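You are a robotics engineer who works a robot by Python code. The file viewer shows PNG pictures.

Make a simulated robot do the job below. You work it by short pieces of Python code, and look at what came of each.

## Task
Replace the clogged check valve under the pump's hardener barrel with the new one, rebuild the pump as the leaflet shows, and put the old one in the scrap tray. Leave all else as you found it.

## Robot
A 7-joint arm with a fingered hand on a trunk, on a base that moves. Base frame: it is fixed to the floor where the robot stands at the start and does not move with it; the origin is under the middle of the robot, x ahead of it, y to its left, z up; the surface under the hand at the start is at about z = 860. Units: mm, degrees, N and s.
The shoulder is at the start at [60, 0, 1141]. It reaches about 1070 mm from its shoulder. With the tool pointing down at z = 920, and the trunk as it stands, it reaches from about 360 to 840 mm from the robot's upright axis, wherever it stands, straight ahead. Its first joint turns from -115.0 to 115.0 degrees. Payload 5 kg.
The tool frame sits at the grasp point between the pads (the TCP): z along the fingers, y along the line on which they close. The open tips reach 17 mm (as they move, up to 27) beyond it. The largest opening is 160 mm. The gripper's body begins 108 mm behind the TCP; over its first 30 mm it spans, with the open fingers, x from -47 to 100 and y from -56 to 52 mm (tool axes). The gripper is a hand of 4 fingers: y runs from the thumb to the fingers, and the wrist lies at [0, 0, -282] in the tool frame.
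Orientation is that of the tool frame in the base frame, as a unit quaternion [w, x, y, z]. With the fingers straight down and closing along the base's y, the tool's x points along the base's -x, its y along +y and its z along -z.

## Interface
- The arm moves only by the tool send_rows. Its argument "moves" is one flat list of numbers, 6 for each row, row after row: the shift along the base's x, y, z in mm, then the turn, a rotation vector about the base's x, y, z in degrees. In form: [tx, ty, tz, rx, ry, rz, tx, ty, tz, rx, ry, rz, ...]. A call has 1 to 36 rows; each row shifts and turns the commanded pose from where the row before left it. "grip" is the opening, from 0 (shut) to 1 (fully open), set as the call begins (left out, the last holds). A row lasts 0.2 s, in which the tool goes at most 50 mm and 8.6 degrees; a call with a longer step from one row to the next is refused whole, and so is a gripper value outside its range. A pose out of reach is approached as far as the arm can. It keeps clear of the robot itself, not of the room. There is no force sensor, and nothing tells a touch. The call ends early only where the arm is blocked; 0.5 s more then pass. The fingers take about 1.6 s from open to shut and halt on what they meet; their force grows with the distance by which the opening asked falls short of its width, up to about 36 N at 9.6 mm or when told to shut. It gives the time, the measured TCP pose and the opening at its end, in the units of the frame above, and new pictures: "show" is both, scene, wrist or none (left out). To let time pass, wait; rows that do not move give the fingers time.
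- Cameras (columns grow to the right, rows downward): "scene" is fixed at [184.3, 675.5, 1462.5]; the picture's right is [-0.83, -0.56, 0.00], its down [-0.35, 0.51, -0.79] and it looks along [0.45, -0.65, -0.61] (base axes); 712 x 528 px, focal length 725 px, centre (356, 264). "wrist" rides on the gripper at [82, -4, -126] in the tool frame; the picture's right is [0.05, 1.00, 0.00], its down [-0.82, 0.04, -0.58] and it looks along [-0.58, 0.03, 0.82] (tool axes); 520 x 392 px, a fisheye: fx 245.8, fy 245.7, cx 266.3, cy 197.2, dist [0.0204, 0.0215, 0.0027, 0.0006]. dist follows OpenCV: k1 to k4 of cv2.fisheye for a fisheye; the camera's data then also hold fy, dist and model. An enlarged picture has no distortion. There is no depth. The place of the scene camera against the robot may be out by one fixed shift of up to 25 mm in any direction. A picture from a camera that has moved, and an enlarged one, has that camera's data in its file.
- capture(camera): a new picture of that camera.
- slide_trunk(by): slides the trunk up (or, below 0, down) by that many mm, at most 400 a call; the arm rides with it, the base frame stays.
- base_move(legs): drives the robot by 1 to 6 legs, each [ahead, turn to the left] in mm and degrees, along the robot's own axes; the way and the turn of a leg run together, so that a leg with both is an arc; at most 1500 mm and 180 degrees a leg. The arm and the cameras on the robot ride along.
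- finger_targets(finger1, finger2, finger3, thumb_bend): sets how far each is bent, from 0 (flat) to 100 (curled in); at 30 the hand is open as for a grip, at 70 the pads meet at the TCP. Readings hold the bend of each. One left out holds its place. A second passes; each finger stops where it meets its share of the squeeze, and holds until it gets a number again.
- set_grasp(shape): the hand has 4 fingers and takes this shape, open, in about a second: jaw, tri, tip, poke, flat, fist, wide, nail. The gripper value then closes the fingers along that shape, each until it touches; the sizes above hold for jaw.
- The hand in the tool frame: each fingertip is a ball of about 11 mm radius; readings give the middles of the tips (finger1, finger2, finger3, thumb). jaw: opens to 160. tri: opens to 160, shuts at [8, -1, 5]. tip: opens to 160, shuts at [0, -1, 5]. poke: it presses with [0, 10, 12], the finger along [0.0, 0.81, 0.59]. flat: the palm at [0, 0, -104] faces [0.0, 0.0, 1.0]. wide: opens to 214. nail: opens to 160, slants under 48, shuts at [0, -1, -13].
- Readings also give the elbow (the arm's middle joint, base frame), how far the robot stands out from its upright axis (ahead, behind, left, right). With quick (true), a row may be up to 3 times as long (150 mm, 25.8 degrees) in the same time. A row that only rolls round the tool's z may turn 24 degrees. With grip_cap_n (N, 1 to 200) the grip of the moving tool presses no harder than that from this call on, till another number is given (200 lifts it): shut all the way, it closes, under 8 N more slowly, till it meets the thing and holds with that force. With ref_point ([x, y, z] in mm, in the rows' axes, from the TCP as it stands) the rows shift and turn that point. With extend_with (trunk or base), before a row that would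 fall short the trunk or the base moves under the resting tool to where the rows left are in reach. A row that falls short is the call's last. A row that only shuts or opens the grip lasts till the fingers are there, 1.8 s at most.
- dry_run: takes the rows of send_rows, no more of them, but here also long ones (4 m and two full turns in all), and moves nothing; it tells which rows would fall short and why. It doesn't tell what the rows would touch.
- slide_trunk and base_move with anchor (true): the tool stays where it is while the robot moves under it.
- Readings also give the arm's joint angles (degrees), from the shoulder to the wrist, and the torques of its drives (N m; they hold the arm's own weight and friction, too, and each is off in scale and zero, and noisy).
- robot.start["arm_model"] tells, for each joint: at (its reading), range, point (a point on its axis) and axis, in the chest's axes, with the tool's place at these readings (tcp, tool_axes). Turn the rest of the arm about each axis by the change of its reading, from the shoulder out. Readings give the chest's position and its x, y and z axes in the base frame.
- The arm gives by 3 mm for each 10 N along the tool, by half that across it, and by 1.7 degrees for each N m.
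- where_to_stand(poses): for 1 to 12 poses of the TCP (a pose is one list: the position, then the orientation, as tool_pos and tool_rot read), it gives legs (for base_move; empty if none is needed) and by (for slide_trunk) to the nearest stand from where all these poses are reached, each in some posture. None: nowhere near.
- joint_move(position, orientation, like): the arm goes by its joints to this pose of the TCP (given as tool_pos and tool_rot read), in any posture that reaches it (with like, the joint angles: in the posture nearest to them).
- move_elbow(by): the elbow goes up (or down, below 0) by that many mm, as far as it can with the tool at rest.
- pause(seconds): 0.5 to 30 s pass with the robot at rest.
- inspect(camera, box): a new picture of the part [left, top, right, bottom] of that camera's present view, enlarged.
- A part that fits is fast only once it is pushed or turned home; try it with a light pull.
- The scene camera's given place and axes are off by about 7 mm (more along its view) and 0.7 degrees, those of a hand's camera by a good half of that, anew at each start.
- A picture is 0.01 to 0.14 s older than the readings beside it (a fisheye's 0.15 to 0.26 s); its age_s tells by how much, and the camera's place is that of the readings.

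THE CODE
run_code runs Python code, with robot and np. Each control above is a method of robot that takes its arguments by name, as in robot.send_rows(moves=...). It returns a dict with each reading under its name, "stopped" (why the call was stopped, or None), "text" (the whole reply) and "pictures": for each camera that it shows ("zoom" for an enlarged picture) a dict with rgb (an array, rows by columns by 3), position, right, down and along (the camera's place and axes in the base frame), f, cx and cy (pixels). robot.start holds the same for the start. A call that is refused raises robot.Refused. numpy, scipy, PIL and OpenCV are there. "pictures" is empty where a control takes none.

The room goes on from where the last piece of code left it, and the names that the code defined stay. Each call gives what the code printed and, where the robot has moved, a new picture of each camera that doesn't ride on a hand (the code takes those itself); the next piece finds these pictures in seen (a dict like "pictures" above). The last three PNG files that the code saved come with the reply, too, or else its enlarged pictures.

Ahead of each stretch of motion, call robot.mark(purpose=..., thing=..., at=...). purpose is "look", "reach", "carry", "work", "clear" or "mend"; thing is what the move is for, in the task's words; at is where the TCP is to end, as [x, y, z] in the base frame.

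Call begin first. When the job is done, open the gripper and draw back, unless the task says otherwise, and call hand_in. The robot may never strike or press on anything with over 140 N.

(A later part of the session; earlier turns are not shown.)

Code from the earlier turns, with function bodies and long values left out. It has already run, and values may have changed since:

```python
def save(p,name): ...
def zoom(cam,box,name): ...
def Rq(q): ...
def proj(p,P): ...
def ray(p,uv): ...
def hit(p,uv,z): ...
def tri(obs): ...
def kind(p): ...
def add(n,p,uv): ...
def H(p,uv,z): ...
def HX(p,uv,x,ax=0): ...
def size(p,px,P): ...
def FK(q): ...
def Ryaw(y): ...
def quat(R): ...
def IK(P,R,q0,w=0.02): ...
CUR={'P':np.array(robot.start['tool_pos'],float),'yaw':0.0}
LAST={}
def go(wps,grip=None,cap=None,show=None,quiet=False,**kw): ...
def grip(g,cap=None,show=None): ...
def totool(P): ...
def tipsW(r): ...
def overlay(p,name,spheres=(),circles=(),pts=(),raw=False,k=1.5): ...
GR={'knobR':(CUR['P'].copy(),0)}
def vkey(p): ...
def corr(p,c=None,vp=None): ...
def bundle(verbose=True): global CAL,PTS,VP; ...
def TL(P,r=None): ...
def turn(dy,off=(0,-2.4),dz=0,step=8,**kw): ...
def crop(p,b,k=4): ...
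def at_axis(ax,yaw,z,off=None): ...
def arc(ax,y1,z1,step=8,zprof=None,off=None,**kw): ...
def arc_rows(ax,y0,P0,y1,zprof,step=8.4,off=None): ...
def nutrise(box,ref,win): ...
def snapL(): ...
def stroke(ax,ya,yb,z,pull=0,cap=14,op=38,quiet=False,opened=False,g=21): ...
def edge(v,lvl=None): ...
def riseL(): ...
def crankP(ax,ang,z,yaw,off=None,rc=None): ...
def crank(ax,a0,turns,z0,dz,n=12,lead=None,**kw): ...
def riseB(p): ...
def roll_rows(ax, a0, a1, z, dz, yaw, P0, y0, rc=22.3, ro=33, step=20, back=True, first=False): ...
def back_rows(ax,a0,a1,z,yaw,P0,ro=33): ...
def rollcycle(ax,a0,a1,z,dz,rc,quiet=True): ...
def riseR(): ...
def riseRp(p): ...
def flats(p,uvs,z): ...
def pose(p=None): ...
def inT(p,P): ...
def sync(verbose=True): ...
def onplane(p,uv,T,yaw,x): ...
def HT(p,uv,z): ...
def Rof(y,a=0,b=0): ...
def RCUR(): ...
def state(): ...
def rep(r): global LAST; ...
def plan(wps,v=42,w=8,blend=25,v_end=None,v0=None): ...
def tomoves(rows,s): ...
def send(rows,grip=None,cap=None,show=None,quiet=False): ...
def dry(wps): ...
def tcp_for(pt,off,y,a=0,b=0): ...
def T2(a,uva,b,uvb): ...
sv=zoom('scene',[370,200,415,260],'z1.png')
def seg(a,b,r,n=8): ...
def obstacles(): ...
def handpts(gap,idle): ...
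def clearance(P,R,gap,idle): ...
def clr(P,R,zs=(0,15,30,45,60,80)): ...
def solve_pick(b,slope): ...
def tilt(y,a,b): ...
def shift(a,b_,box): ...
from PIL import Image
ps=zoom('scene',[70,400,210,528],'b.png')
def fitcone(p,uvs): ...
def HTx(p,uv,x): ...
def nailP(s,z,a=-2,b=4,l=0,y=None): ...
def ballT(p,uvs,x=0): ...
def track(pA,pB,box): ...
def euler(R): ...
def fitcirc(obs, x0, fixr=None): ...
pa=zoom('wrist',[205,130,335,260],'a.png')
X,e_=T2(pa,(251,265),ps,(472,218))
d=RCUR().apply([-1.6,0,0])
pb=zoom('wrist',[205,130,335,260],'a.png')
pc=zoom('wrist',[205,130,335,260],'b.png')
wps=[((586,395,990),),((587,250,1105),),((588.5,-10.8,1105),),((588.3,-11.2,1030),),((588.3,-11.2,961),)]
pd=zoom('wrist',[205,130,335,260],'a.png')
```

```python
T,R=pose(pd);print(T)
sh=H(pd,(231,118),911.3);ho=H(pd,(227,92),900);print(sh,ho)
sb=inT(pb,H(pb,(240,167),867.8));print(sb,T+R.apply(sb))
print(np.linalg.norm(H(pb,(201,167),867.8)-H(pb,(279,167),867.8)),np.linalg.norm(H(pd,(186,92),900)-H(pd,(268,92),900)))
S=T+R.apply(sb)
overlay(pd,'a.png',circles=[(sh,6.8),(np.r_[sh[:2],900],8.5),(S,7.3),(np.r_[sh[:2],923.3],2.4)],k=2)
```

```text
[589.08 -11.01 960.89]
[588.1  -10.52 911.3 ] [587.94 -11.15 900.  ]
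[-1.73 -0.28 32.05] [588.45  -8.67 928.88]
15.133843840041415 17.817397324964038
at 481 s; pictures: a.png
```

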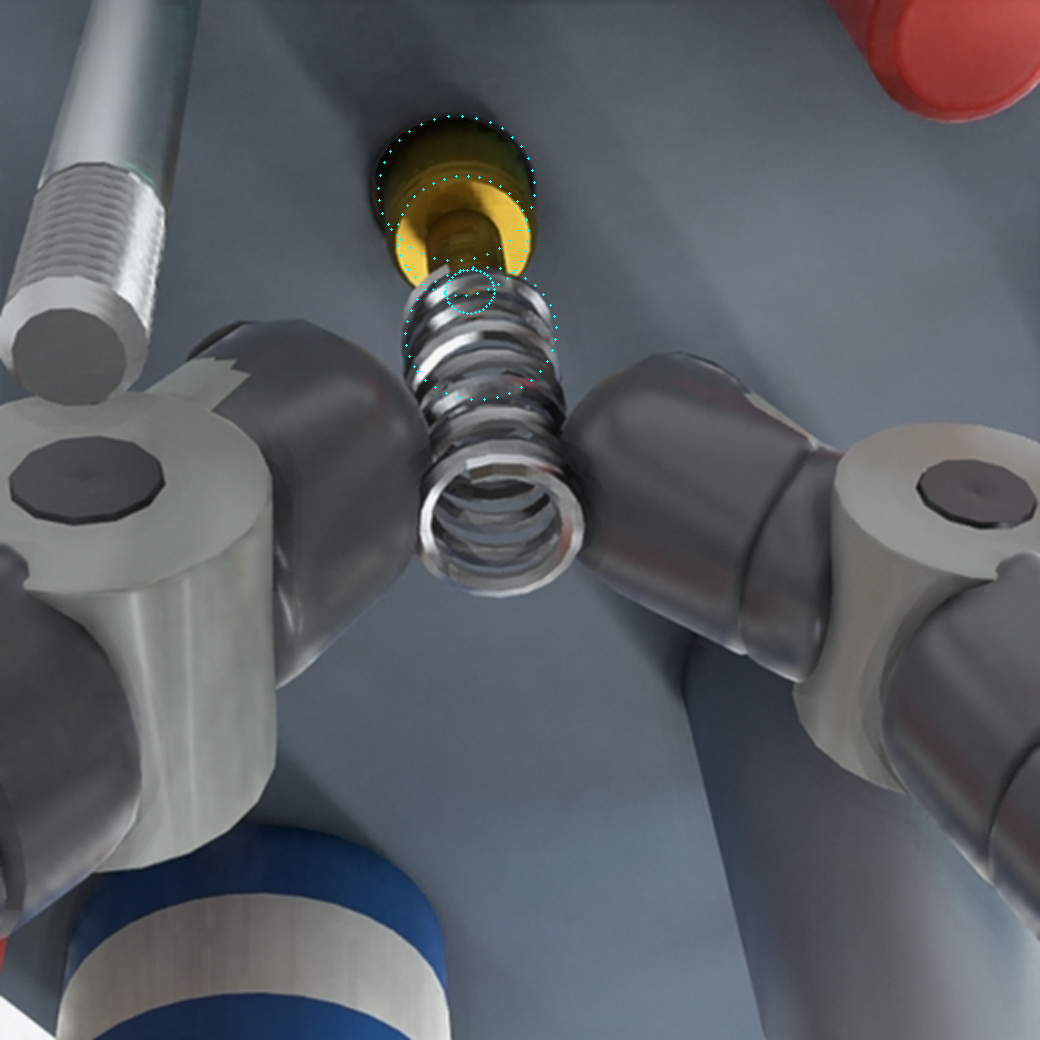

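```python
P1=CUR['P']+[-0.6,-2.4,0]
r=go([(P1+[0,0,-3],),(np.r_[P1[:2],944.2],)],v=3.5,v0=3,v_end=1.5,blend=2)
pe=zoom('wrist',[205,130,335,260],'a.png');print(track(pd,pe,(225,150,275,295)))
```

```text
t 482.6 stop None pos [585.2, -14.4, 944.3] err [-2.5 -0.8  0.1] rot err [-0.12, 0.26, -0.07] gap 11.2
   tips [[30.2, 95.1, 4.4], [-0.4, 12.9, 4.8], [-30.5, 95.0, 4.1], [-0.6, -15.6, 3.2]] q [45.9, 45.3, 59.8, 102.8, -61.6, 72.3, -135.5] tau [-0.55, -21.21, 9.38, -8.91, 0.37, 0.69, -0.23]
(np.float32(186.85), np.float32(157.19), 0.343)
at 483 s; pictures: scene, a.png
```

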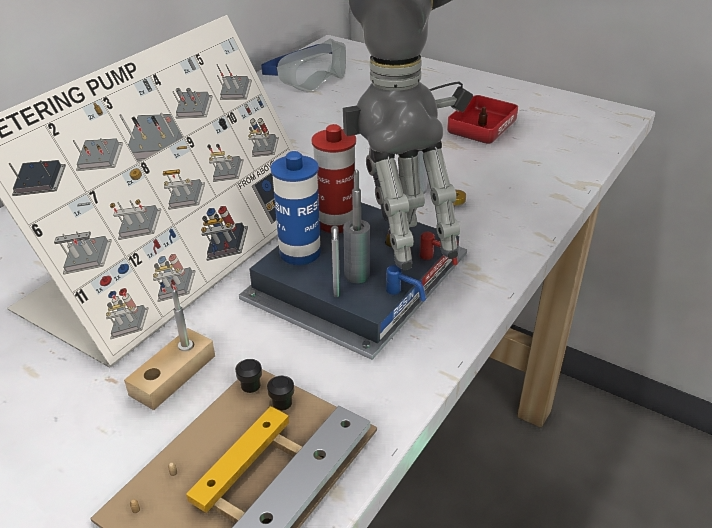

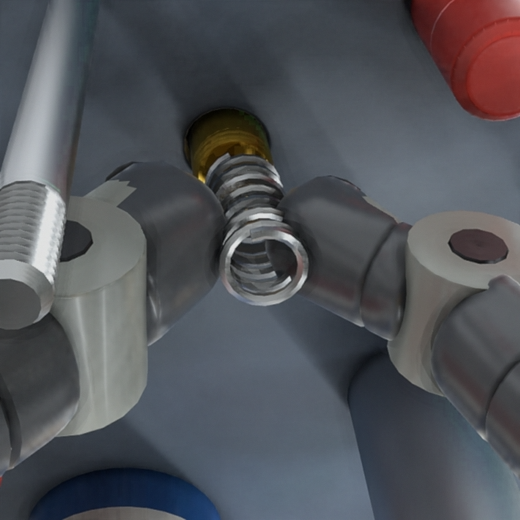

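```python
pe2=zoom('wrist',[235,145,305,220],'a.png')
sv3=zoom('scene',[365,195,420,250],'b.png')
print(pose(pe2)[0],CUR)
```

```text
[587.04 -12.73 945.35] {'P': array([587.7, -13.6, 944.2]), 'yaw': np.float64(55.0), 'a': np.float64(-3.6), 'b': np.float64(-1.3877787807814457e-17)}
at 483 s; pictures: a.png, b.png
```

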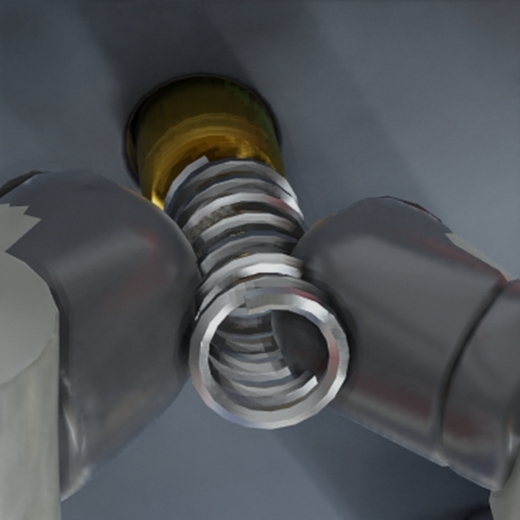

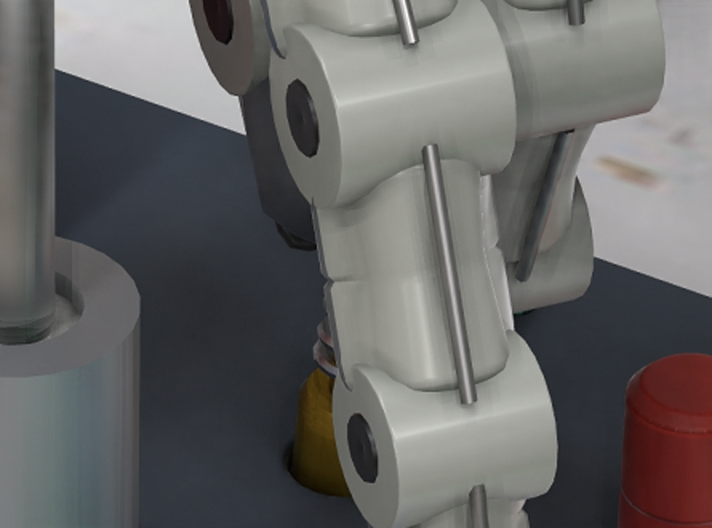

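```python
def ringW(p,uvl,uvr,D):
    q=corr(p);a=ray(q,uvl);b=ray(q,uvr);a/=np.linalg.norm(a);b/=np.linalg.norm(b);m=a+b;m/=np.linalg.norm(m)
    return q['position']+m*(D/2)/np.tan(np.arccos(a@b)/2)
for D in (14.0,14.5):
    t0=ringW(pd,(209,260),(292,262),D);t1=ringW(pe2,(190,353),(351,353),D);t2=ringW(pe,(220,262),(309,263),D)
    b0=ringW(pd,(201,170),(279,170),D);b1=ringW(pe2,(165,212),(304,212),D)
    print(D,'top before',inT(pd,t0),'now',inT(pe2,t1),inT(pe,t2),t1,'bottom before',inT(pd,b0),'now',inT(pe2,b1),b1)
print('hole',H(pe2,(204,137),900))
q=corr(sv3)
for z in (912,915,918,921): print(z,proj(q,np.array([[589.2+6.0,-10.5+4.0,z]])))
print(T2(pe2,(235,215),sv3,(313+51,352)))
```

```text
14.0 top before [-2.97  1.55  2.41] now [ 3.98  3.28 -7.95] [ 3.05  3.32 -6.39] [582.55 -14.4  953.52] bottom before [ 4.31 -0.59 20.27] now [ 2.02  0.37 19.11] [584.47 -13.52 926.31]
14.5 top before [-6.22  1.78  7.02] now [ 0.98  3.57 -3.71] [ 0.01  3.62 -2.09] [583.78 -11.62 949.3 ] bottom before [ 1.32 -0.44 25.52] now [-1.04  0.56 24.32] [585.77 -10.72 921.12]
hole [588.7  -9.8 900. ]
912 [[300.42 389.99]]
915 [[300.86 372.29]]
918 [[301.31 354.52]]
921 [[301.75 336.68]]
(array([586.59,  -9.53, 919.84]), [0.4, 0.4])
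at 483 s; pictures: none, as the robot has not moved
```

```python
robot.mark(purpose='mend',thing='spring',at=[591.5,-11,944])
d=Ryaw(55).apply([-4.2,-1.9,0]);print(d)
r=go([(CUR['P']+d+[0,0,0.3],)],v=1.6,v0=1.5,v_end=1.2)
pe3=zoom('wrist',[235,145,305,220],'a.png')
sv3=zoom('scene',[365,195,420,250],'b.png')
print(pose(pe3)[0],CUR)
```

```text
[3.97 2.35 0.  ]
t 483.9 stop None pos [591.8, -10.0, 943.9] err [ 0.13  1.25 -0.6 ] rot err [-0.12, 0.26, -0.07] gap 10.2
   tips [[30.2, 95.1, 4.4], [-0.4, 12.9, 4.8], [-30.5, 95.0, 4.1], [-0.6, -15.6, 3.2]] q [45.1, 45.6, 59.5, 101.9, -61.7, 72.7, -135.5] tau [-0.39, -20.63, 8.75, -9.99, 0.26, 0.56, -0.29]
[592.21 -10.25 945.63] {'P': array([591.67, -11.25, 944.5 ]), 'yaw': np.float64(55.0), 'a': np.float64(-3.6), 'b': np.float64(-1.3877787807814457e-17)}
at 484 s; pictures: scene, a.png, b.png
```

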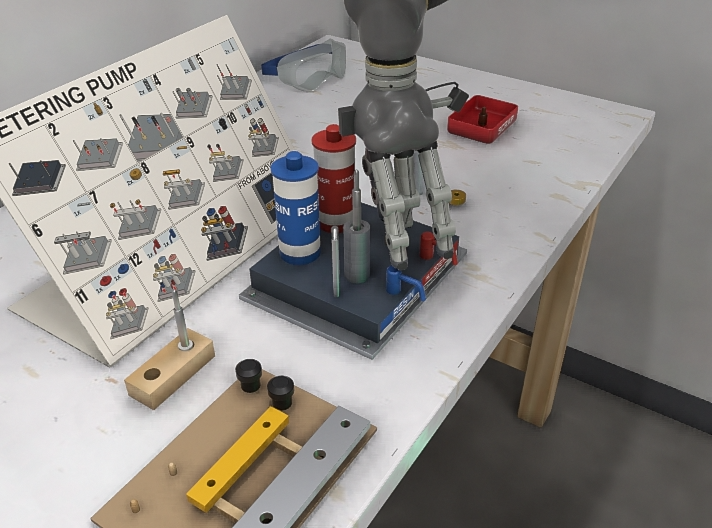

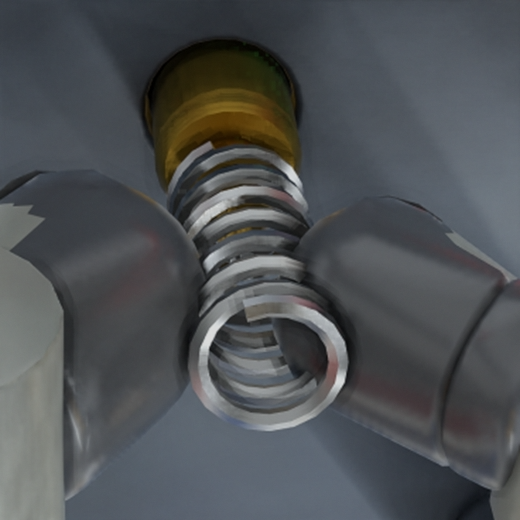

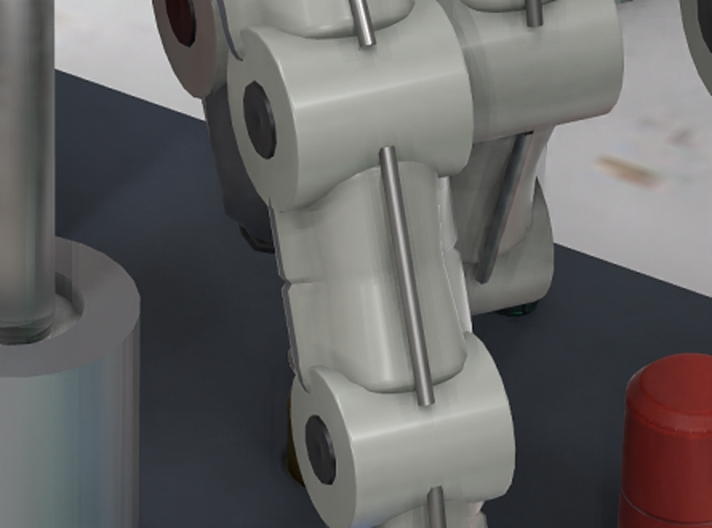

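```python
def ringsW(p,tl,tr,D=13.75): 
    X=ringW(p,tl,tr,D);return X
t0=ringW(pd,(209,260),(292,262),13.75);print(inT(pd,t0))
for p,tl,tr,bt in [(pe2,(190,353),(351,353),(236,158)),(pe3,(190,361),(349,361),(237,146))]:
    t=ringW(p,tl,tr,13.75)
    # bottom: front edge point of lowest coil on ray, 33.3 from the top, radius 7 toward the camera side
    q=corr(p);dv=ray(q,bt);dv/=np.linalg.norm(dv);R=pose(p)[1];ex=R.apply([1,0,0])
    from scipy.optimize import brentq
    def cen(s):
        F=q['position']+dv*s;C=F-ex*6.9
        for _ in range(4):
            ax=(t-C)/np.linalg.norm(t-C);e1=ex-ax*(ex@ax);e1/=np.linalg.norm(e1);C=F-e1*6.9
        return C
    s=brentq(lambda s:np.linalg.norm(cen(s)-t)-32.8,145,200);C=cen(s)
    print('top',t,inT(p,t),'bottom',C,inT(p,C))
print('hole',H(pe2,(204,137),900),H(pe3,(222,104),900),'shoulder front',H(pe3,(228,111),911.3),H(pe2,(210,140),911.3))
# the same on the first hold
p=pd;t=t0;q=corr(p);dv=ray(q,(240,135));dv/=np.linalg.norm(dv);ex=pose(p)[1].apply([1,0,0])
s=brentq(lambda s:np.linalg.norm(cen(s)-t)-32.8,145,200);print(cen(s),inT(p,cen(s)))
```

```text
[-1.35  1.44  0.11]
top [581.93 -15.78 955.64] [  5.48   3.13 -10.07] bottom [585.91 -10.99 923.43] [-0.89  0.44 21.99]
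top [587.92 -11.92 954.85] [ 3.87  3.18 -9.01] bottom [590.55  -9.11 922.28] [-0.11  0.46 23.43]
hole [588.7  -9.8 900. ] [589.99  -9.63 900.  ] shoulder front [587.48 -13.81 911.3 ] [585.69 -14.54 911.3 ]
[588.94  -8.42 928.08] [-2.23 -0.6  32.83]
at 484 s; pictures: none, as the robot has not moved
```

```python
robot.mark(purpose='carry',thing='spring',at=[591.7,-11,935])
r=go([(CUR['P']+[0,0,-3.5],),(CUR['P']+[0.3,0.5,-6.5],)],v=2,v0=1.5,v_end=1.5,blend=1)
pe4=zoom('wrist',[235,145,305,220],'a.png');print(track(pe3,pe4,(200,150,330,420)))
sv3=zoom('scene',[365,195,420,250],'b.png')
print(pose(pe4)[0],CUR)
```

```text
t 485.1 stop None pos [592.0, -12.0, 939.0] err [ 0.03 -1.25  1.  ] rot err [0.09, 0.37, 0.08] gap 10.1
   tips [[30.2, 95.1, 4.4], [-0.4, 12.9, 4.8], [-30.5, 95.0, 4.1], [-0.2, -14.3, 3.0]] q [44.9, 46.2, 59.1, 101.7, -61.8, 72.4, -135.5] tau [-0.52, -19.82, 9.28, -8.67, 0.31, 0.43, -0.26]
(np.float32(-1.81), np.float32(9.41), 0.504)
[591.56 -10.59 940.69] {'P': array([591.97, -10.75, 938.  ]), 'yaw': np.float64(55.0), 'a': np.float64(-3.6), 'b': np.float64(-1.3877787807814457e-17)}
at 486 s; pictures: scene, a.png, b.png
```

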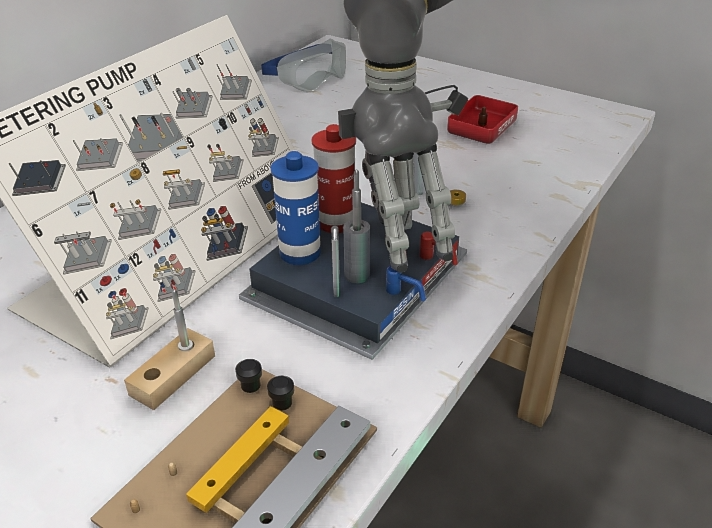

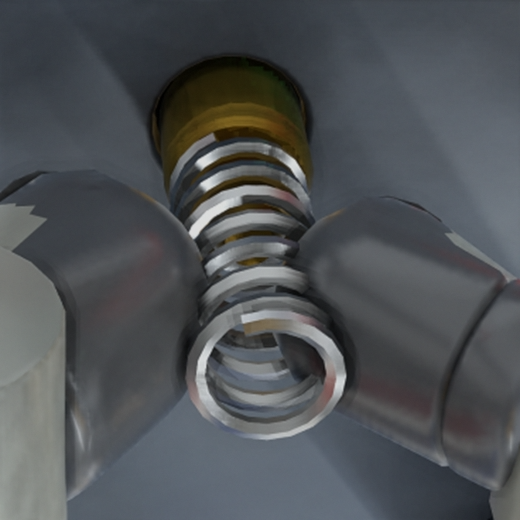

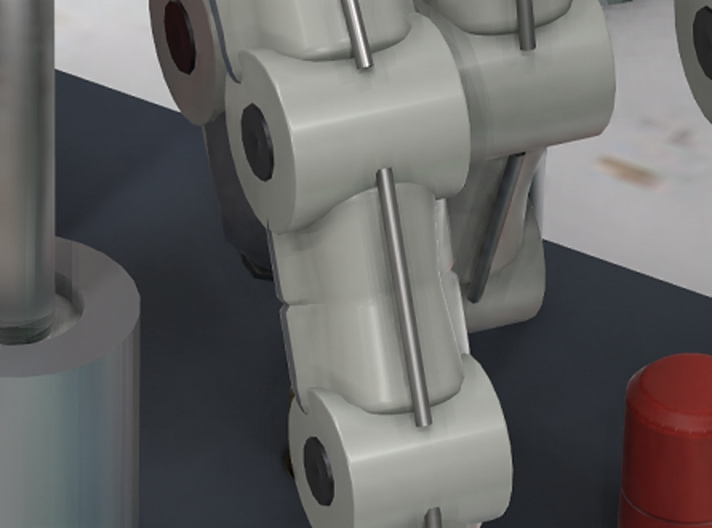

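```python
def springpose(p,tl,tr,bt,L=32.8):
    t=ringW(p,tl,tr,13.75);q=corr(p);dv=ray(q,bt);dv/=np.linalg.norm(dv);ex=pose(p)[1].apply([1,0,0])
    def cen(s):
        F=q['position']+dv*s;C=F-ex*6.9
        for _ in range(4):
            ax=(t-C)/np.linalg.norm(t-C);e1=ex-ax*(ex@ax);e1/=np.linalg.norm(e1);C=F-e1*6.9
        return C
    s=brentq(lambda s:np.linalg.norm(cen(s)-t)-L,145,200);C=cen(s);print('top',t,inT(p,t),'bottom',C,inT(p,C));return t,C
t,C=springpose(pe4,(187,373),(346,373),(238,139))
h=H(pe4,(231,121),900);print(h)
overlay(pe4,'a.png',circles=[(h,8.6),(h+[0,0,11.3],6.8),(h+[0,0,23.3],2.4),(C,6.9)],k=2)
print(tipsW(LAST))
```

```text
top [587.99 -11.75 950.51] [ 3.02  2.96 -9.62] bottom [589.16 -10.34 917.76] [ 1.1   0.45 23.03]
[588.43  -9.7  900.  ]
[[496.67  17.72 941.23]
 [581.4   -4.12 935.1 ]
 [531.52  67.42 941.38]
 [603.64 -19.89 935.02]]
at 486 s; pictures: a.png
```

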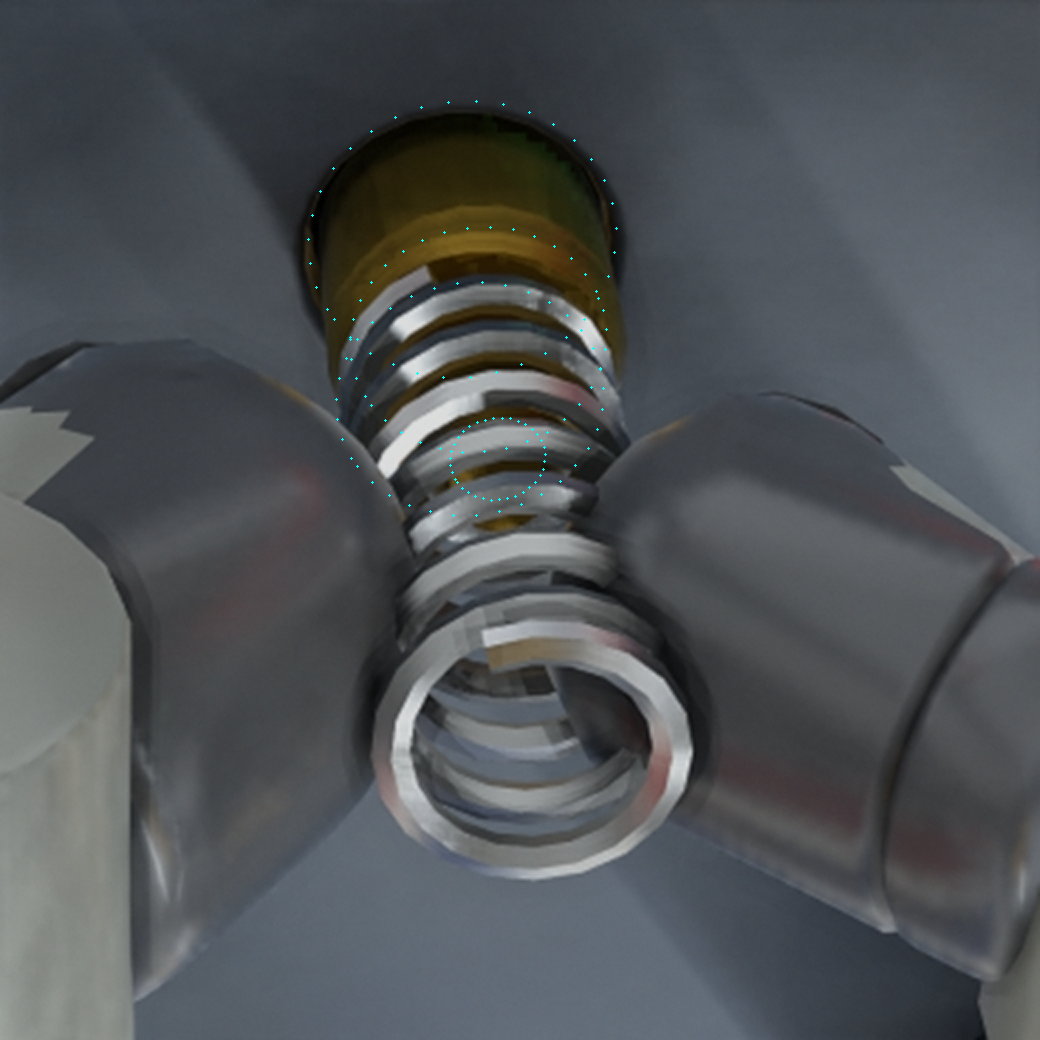

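```python
robot.mark(purpose='clear',thing='spring',at=[590,-11,1000])
r=grip(25)
pe5=zoom('wrist',[235,145,305,220],'a.png')
r=go([(CUR['P']+[-1.5,0,30],),((590,-12,1000),)],v=22,v0=5,v_end=15,blend=10)
pn=zoom('scene',[360,190,425,260],'b.png')
save(sv,'c.png')
```

```text
t 487.8 stop None pos [590.2, -11.6, 938.1] err [-1.77 -0.85  0.1 ] rot err [-0.07, 0.16, -0.07] gap 23.1
   tips [[29.5, 124.5, -14.5], [0.4, 23.6, 6.9], [-29.9, 124.2, -13.9], [0.7, -25.1, 3.9]] q [44.8, 46.1, 59.0, 101.9, -62.0, 72.1, -135.2] tau [-0.29, -22.0, 8.72, -9.62, 0.38, 0.53, -0.2]
t 489.3 stop None pos [590.0, -9.3, 1000.1] err [0.  2.7 0.1] rot err [0.09, 0.11, -0.08] gap 23.0
   tips [[29.5, 124.5, -14.5], [0.4, 23.6, 6.9], [-30.2, 122.2, -13.0], [0.7, -25.1, 3.9]] q [46.9, 40.8, 62.3, 99.9, -58.5, 78.4, -140.6] tau [-1.18, -19.76, 8.77, -10.87, 0.34, 0.63, -0.24]
at 489 s; pictures: scene, a.png, b.png, c.png
```

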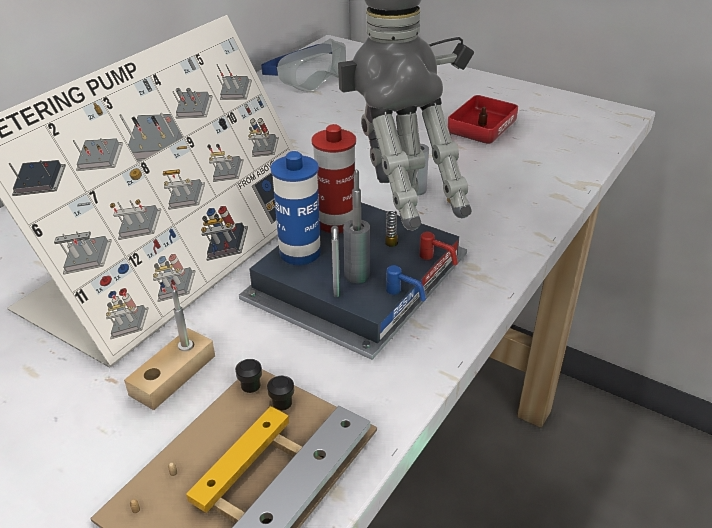

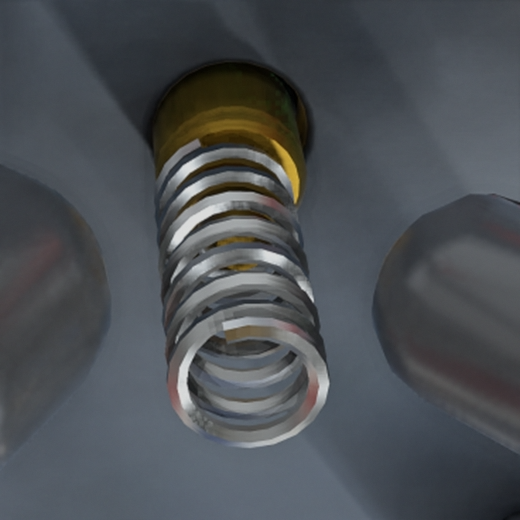

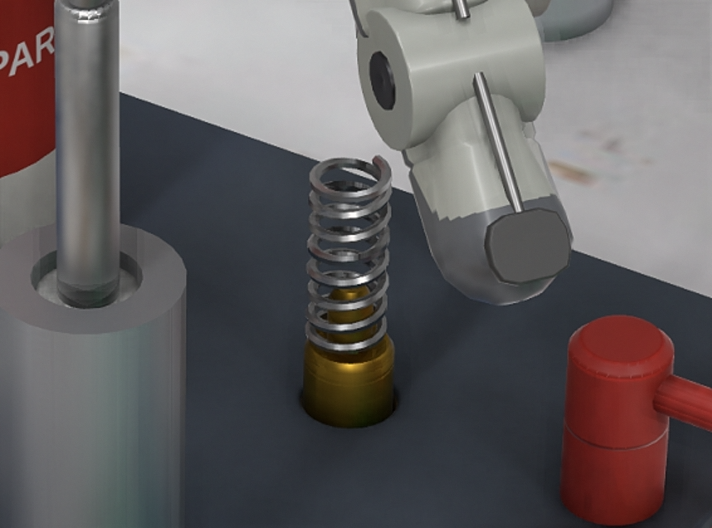

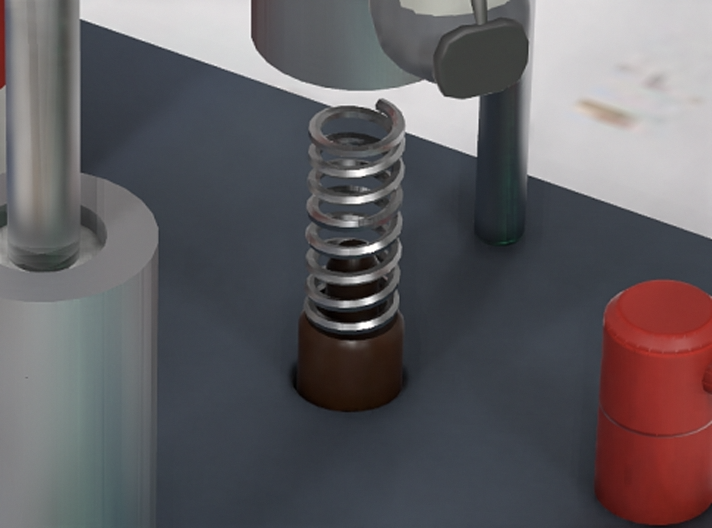

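```python
pn=zoom('scene',[370,200,415,260],'a.png')
A=crop(sv,(250,70,470,430),2.4);B=crop(pn,(250,70,470,430),2.4)
print(type(A))
A=np.asarray(A);B=np.asarray(B)
Image.fromarray(np.hstack([A,B]).astype(np.uint8)).save('b.png')
```

```text
<class 'numpy.ndarray'>
at 489 s; pictures: a.png, b.png
```

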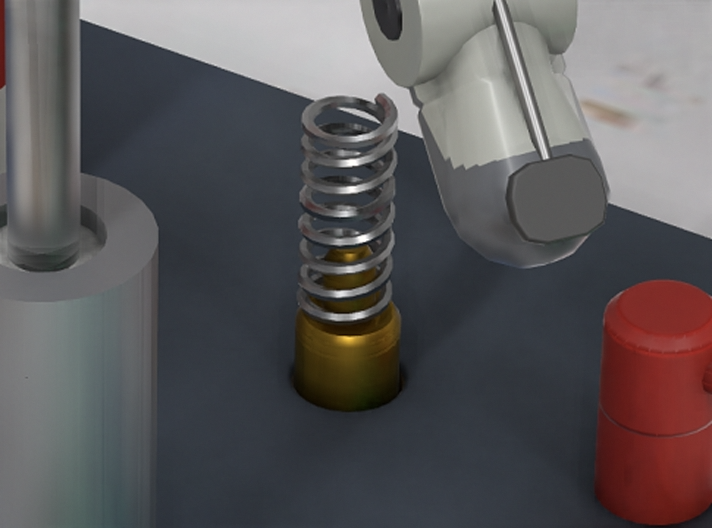

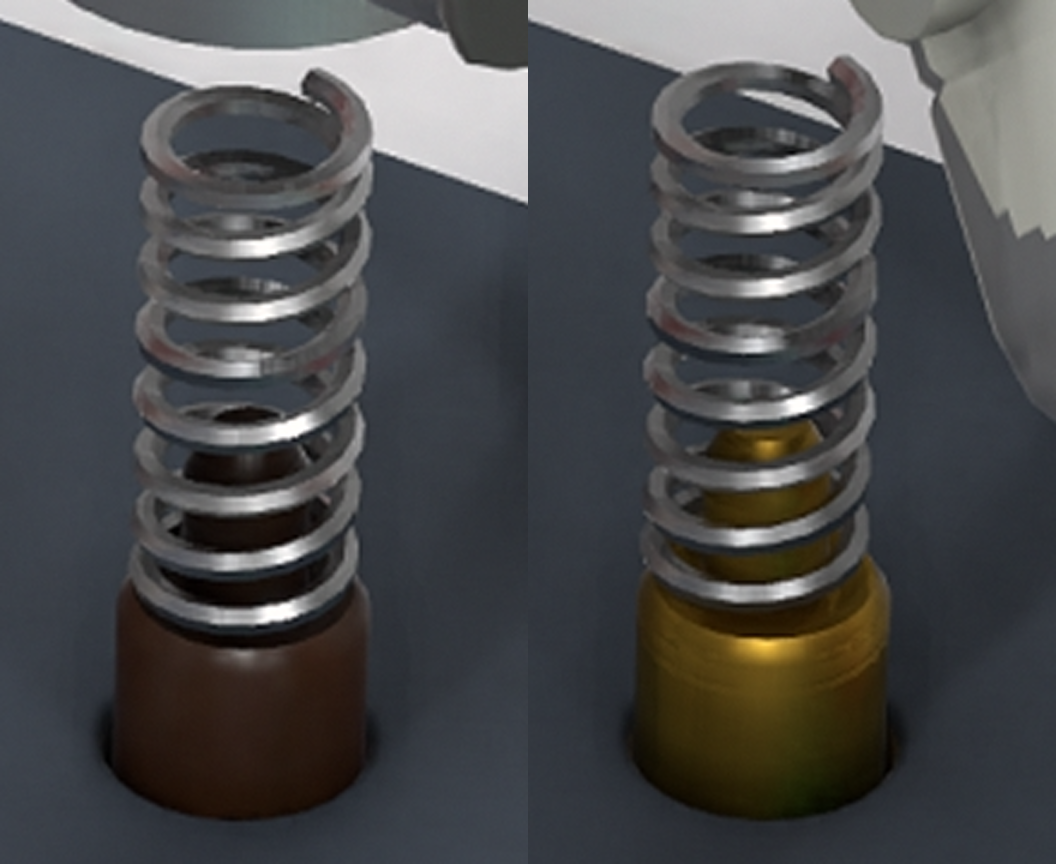

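```python
robot.mark(purpose='reach',thing='hardener barrel',at=[660,-200,927])
wps=[((590,-14,1075),),((655,-195,1075),55,-2,0),((660,-200,965),)]
r=go(wps,grip=46,cap=200,v=36,blend=30,v0=15,v_end=8)
pa=zoom('wrist',[185,100,355,270],'a.png')
sv3=zoom('scene',[385,130,455,205],'b.png')
```

```text
t 492.4 stop None pos [660.1, -199.4, 966.1] err [0.1 0.6 1.1] rot err [0.11, -0.08, -0.08] gap 45.2
   tips [[29.5, 124.5, -14.5], [0.0, 33.9, 7.3], [-30.2, 122.2, -13.0], [0.2, -36.0, 3.8]] q [50.6, 52.4, 53.9, 79.6, -65.8, 84.2, -162.3] tau [-0.54, -26.23, 9.23, -10.33, 0.22, 0.5, -0.23]
at 492 s; pictures: scene, a.png, b.png
```

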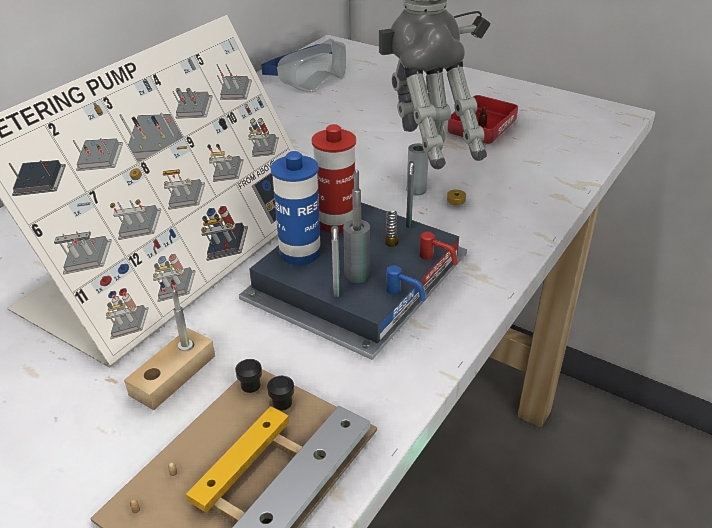

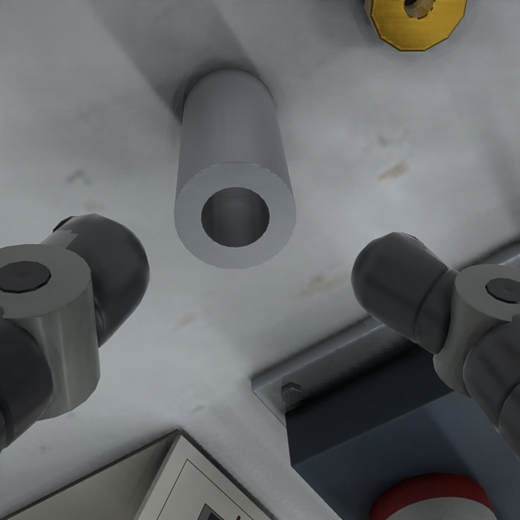

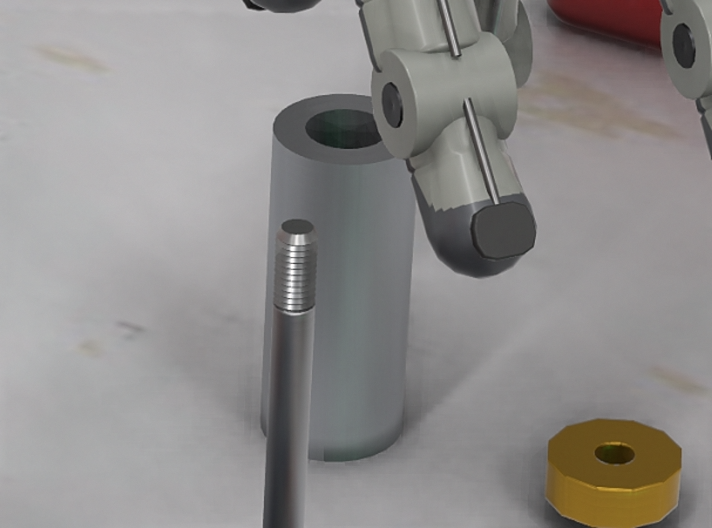

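```python
X,e_=T2(pa,(235.5,216),sv3,(344,129));print(X,e_,pose(pa)[0],CUR['P'])
print(np.linalg.norm(H(pa,(174,216),X[2])-H(pa,(296,216),X[2])),np.linalg.norm(H(pa,(201,216),X[2])-H(pa,(270,216),X[2])))
print('bottom',H(sv3,(332,428),859),H(sv3,(332,428),861))
Xc=X+(CUR['P']-pose(pa)[0])*0.5
Pg=tcp_for([Xc[0],Xc[1],Xc[2]-12.5],[0,0.7,5.3],55,-2,0);print(Pg)
r=go([(np.r_[Pg[:2],948],),(Pg,)],v=10,v0=8,v_end=4,blend=5)
pa=zoom('wrist',[185,130,345,290],'a.png')
```

```text
[ 661.38 -200.24  934.38] [0.7, 0.7] [ 659.75 -199.15  966.88] [ 660. -200.  965.]
31.985571812077207 18.091206044406672
bottom [ 661.06 -200.12  859.  ] [ 659.5 -197.3  861. ]
[ 662.23 -201.17  926.21]
t 493.9 stop None pos [660.9, -201.8, 926.3] err [-1.33 -0.63  0.09] rot err [0.21, -0.03, -0.08] gap 45.2
   tips [[29.5, 124.5, -14.5], [0.0, 33.9, 7.3], [-30.2, 122.2, -13.0], [0.2, -36.0, 3.8]] q [50.4, 55.8, 53.2, 80.4, -67.4, 80.6, -159.6] tau [-0.21, -27.4, 9.83, -9.32, 0.26, 0.4, -0.16]
at 494 s; pictures: scene, a.png
```

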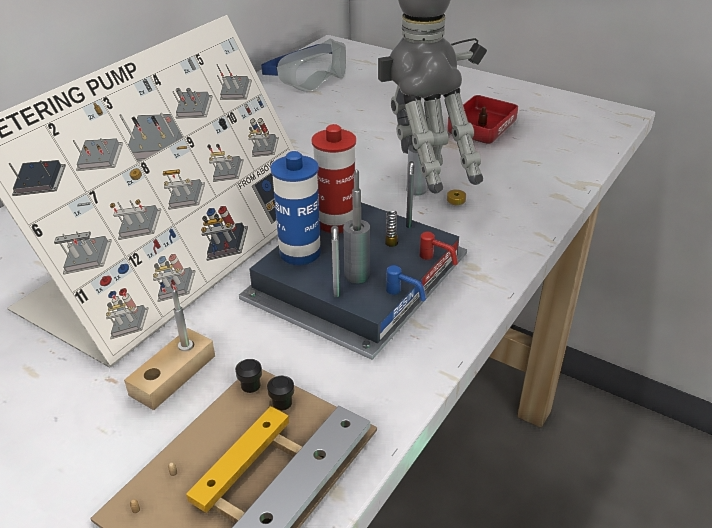

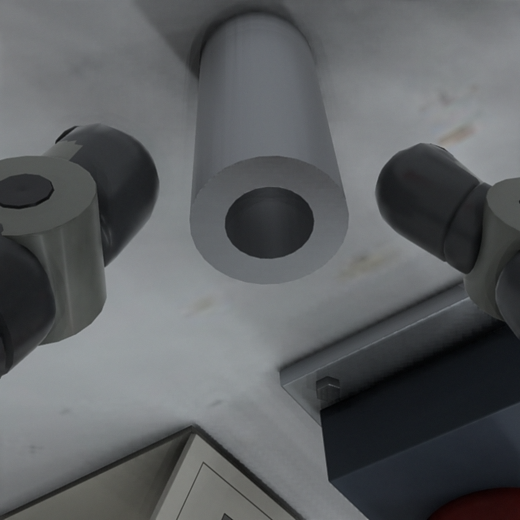

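```python
t=ringW(pa,(190,219),(350,219),32);print(inT(pa,t),inT(pa,H(pa,(269.5,221),934.4)),pose(pa)[0])
print(ballT(pa,[(105,125),(135,141),(155,168),(159,195),(148,222)]),ballT(pa,[(415,145),(392,157),(377,180),(377,205),(390,226)]))
```

```text
[ 1.6   1.33 -7.39] [ 1.24  1.26 -7.58] [ 660.86 -201.17  926.78]
(array([  0.  , -35.62,   3.26]), np.float64(13.383310697350725)) (array([ 0.  , 35.28,  7.22]), np.float64(10.42551185765848))
at 494 s; pictures: none, as the robot has not moved
```

```python
d=RCUR().apply([1.3,0,0]);d[2]=0
r=send(np.array([np.r_[d,0]]+[np.zeros(4)]*4),grip=18,cap=18)
pb=zoom('wrist',[185,130,345,290],'a.png')
GR['barrel2']=state().copy()
robot.mark(purpose='carry',thing='hardener barrel',at=[589,-11,968])
r=go([(CUR['P']+[0,0,15],)],v=8,v0=3,v_end=6)
pc=zoom('wrist',[185,130,345,290],'b.png');print(track(pb,pc,(205,160,335,280)),track(pb,pc,(215,5,305,60)))
```

```text
t 495.3 stop None pos [660.1, -203.1, 926.0] err [-1.38 -0.86 -0.21] rot err [0.21, -0.03, -0.08] gap 27.0
   tips [[29.9, 105.9, -1.2], [-0.1, 22.2, 5.5], [-30.7, 107.5, -0.9], [0.0, -24.8, 2.4]] q [50.5, 55.8, 53.2, 80.4, -67.4, 80.5, -159.7] tau [-0.83, -27.24, 10.12, -10.16, 0.28, 0.54, -0.27]
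t 496.6 stop None pos [661.2, -202.2, 941.7] err [-0.28  0.04  0.49] rot err [0.11, -0.08, 0.02] gap 27.0
   tips [[29.9, 95.4, 3.8], [-0.1, 22.2, 5.5], [-29.7, 101.8, 2.1], [0.0, -24.8, 2.4]] q [50.6, 54.5, 53.5, 80.0, -66.8, 82.0, -160.8] tau [-0.83, -26.35, 9.79, -10.58, 0.33, 0.49, -0.13]
(np.float32(-0.0), np.float32(-0.01), 0.996) (np.float32(-0.85), np.float32(-3.22), 0.916)
at 497 s; pictures: scene, a.png, b.png
```

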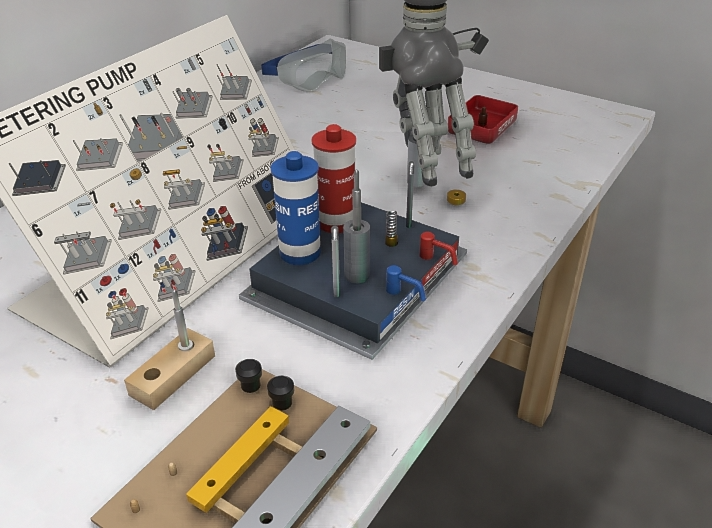

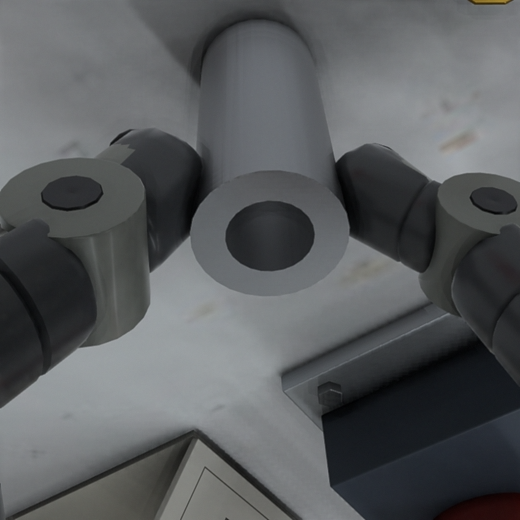

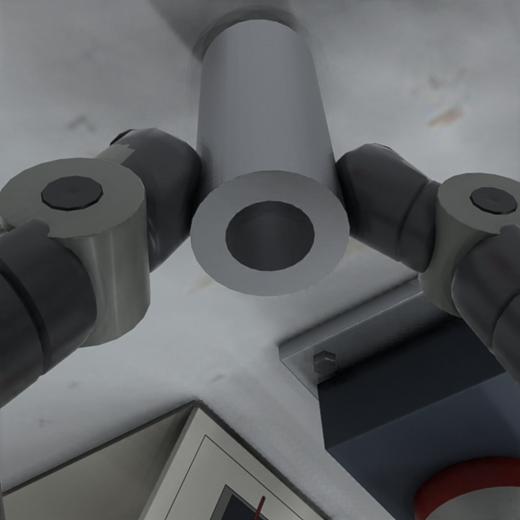

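```python
wps=[((658,-195,1040),),((630,-125,1108),),((588.8,-11.3,1108),),((588.8,-11.3,1020),)]
r=go(wps,v=30,blend=22,v0=10,v_end=5)
pd=zoom('wrist',[185,95,345,255],'a.png')
sv3=zoom('scene',[360,150,425,250],'b.png')
```

```text
t 500.3 stop None pos [587.6, -11.3, 1020.9] err [-1.2  0.   0.9] rot err [-0.15, 0.17, 0.03] gap 27.0
   tips [[29.9, 95.4, 3.8], [-0.1, 22.2, 5.5], [-30.1, 95.1, 4.0], [0.0, -24.8, 2.4]] q [47.9, 37.9, 63.3, 100.4, -57.5, 78.8, -141.2] tau [0.05, -19.09, 8.33, -11.94, 0.26, 0.37, -0.27]
at 500 s; pictures: scene, a.png, b.png
```

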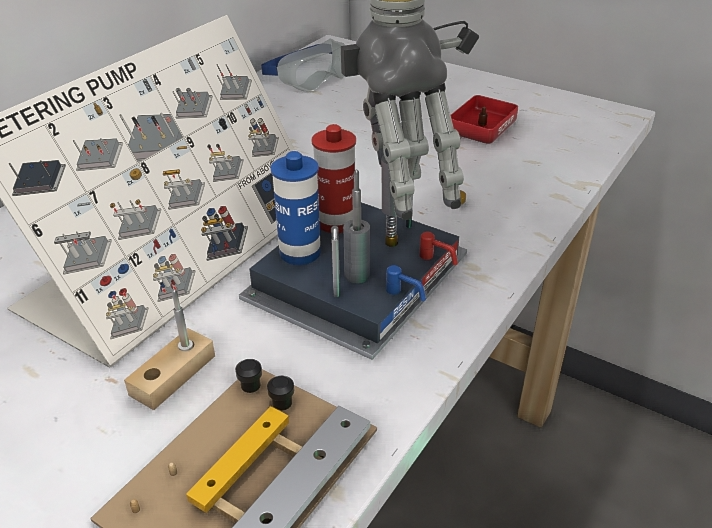

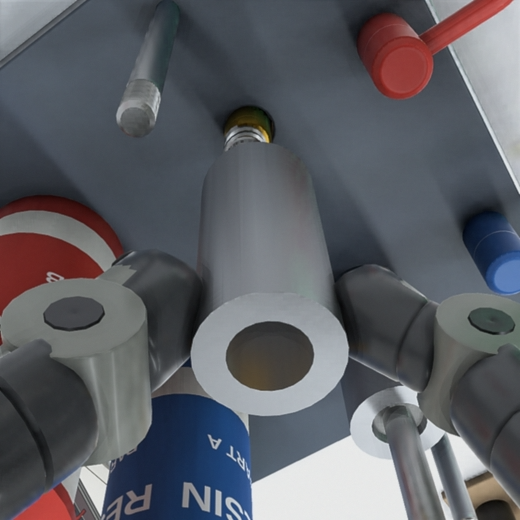

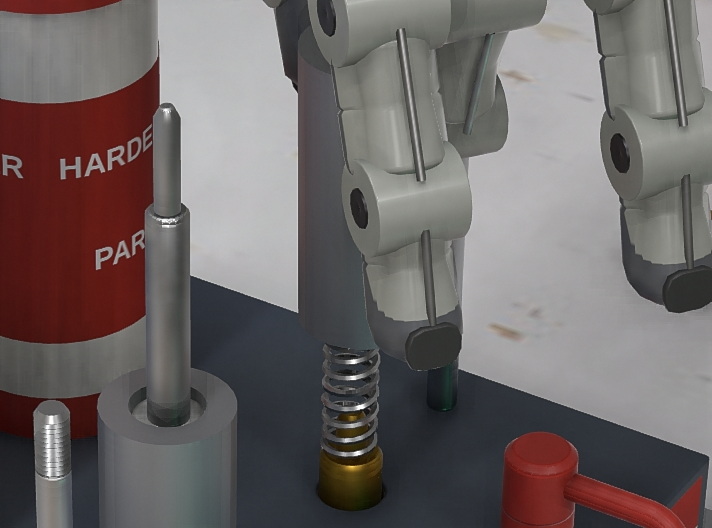

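```python
pd=zoom('wrist',[235,115,295,175],'a.png')
sv3=zoom('scene',[376,200,410,234],'b.png')
```

```text
at 500 s; pictures: a.png, b.png
```

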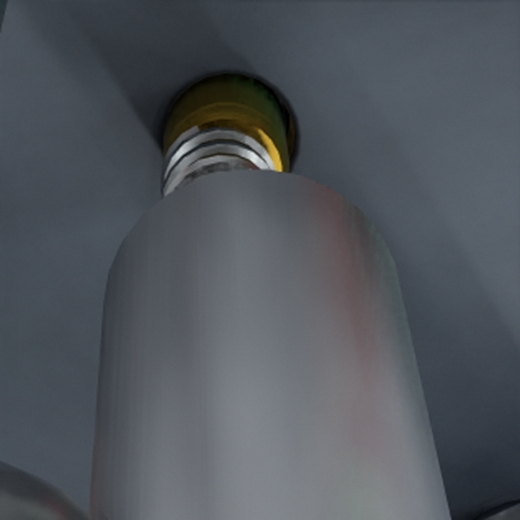

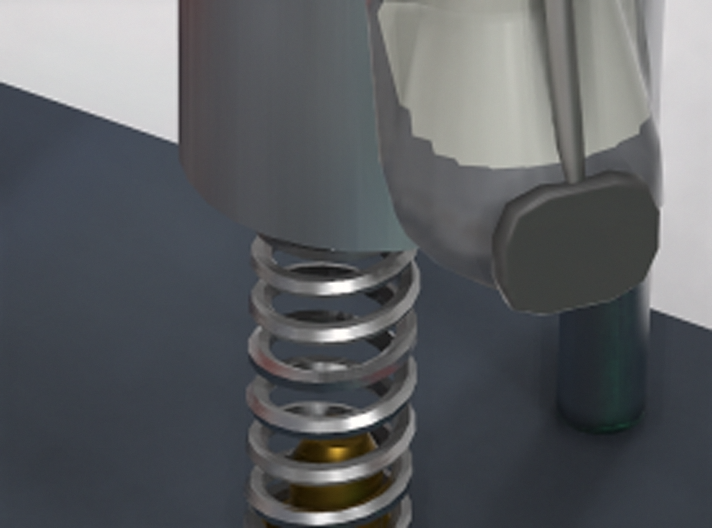

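```python
c,e_=fitcirc([(pd,[(108,275),(128,233),(160,199),(205,176),(255,170),(305,177),(350,203),(385,243),(398,278)]),(sv3,[(179,152),(186,180),(212,210),(255,234),(310,247),(370,251),(410,249)])],[588,-10,953,16],fixr=16);print(c,e_)
hole=H(pd,(229,132),900);print('hole',hole,pose(pd)[0])
sp,e_=fitcirc([(pd,[(164,175),(172,153),(195,136),(220,130),(248,136),(268,155),(275,170)]),(sv3,[(248,485),(265,510),(300,524)])],[589,-11,917,7],fixr=6.9);print(sp,e_)
print('spring top',T2(pe5,(248,381),pn,(349,122)),H(pe5,(231,127),900))
tc=ringW(pb,(191,232),(350,232),32);T,R=pose(pd);print('barrel top',T+R.apply(inT(pb,tc)))
overlay(pd,'a.png',circles=[(c[:3],16),(hole,8.6)]);overlay(sv3,'b.png',circles=[(c[:3],16),(c[:3],8.8)])
```

```text
[588.1  -11.17 953.63  16.  ] 0.46836190253345755
hole [588.54 -12.72 900.  ] [ 588.22  -12.68 1020.27]
[590.55 -12.79 916.7    7.  ] 1.4069232718278126
spring top (array([590.47, -10.89, 945.63]), [0.6, 0.6]) [587.79 -11.41 900.  ]
barrel top [ 587.81  -11.03 1028.48]
at 500 s; pictures: a.png, b.png
```

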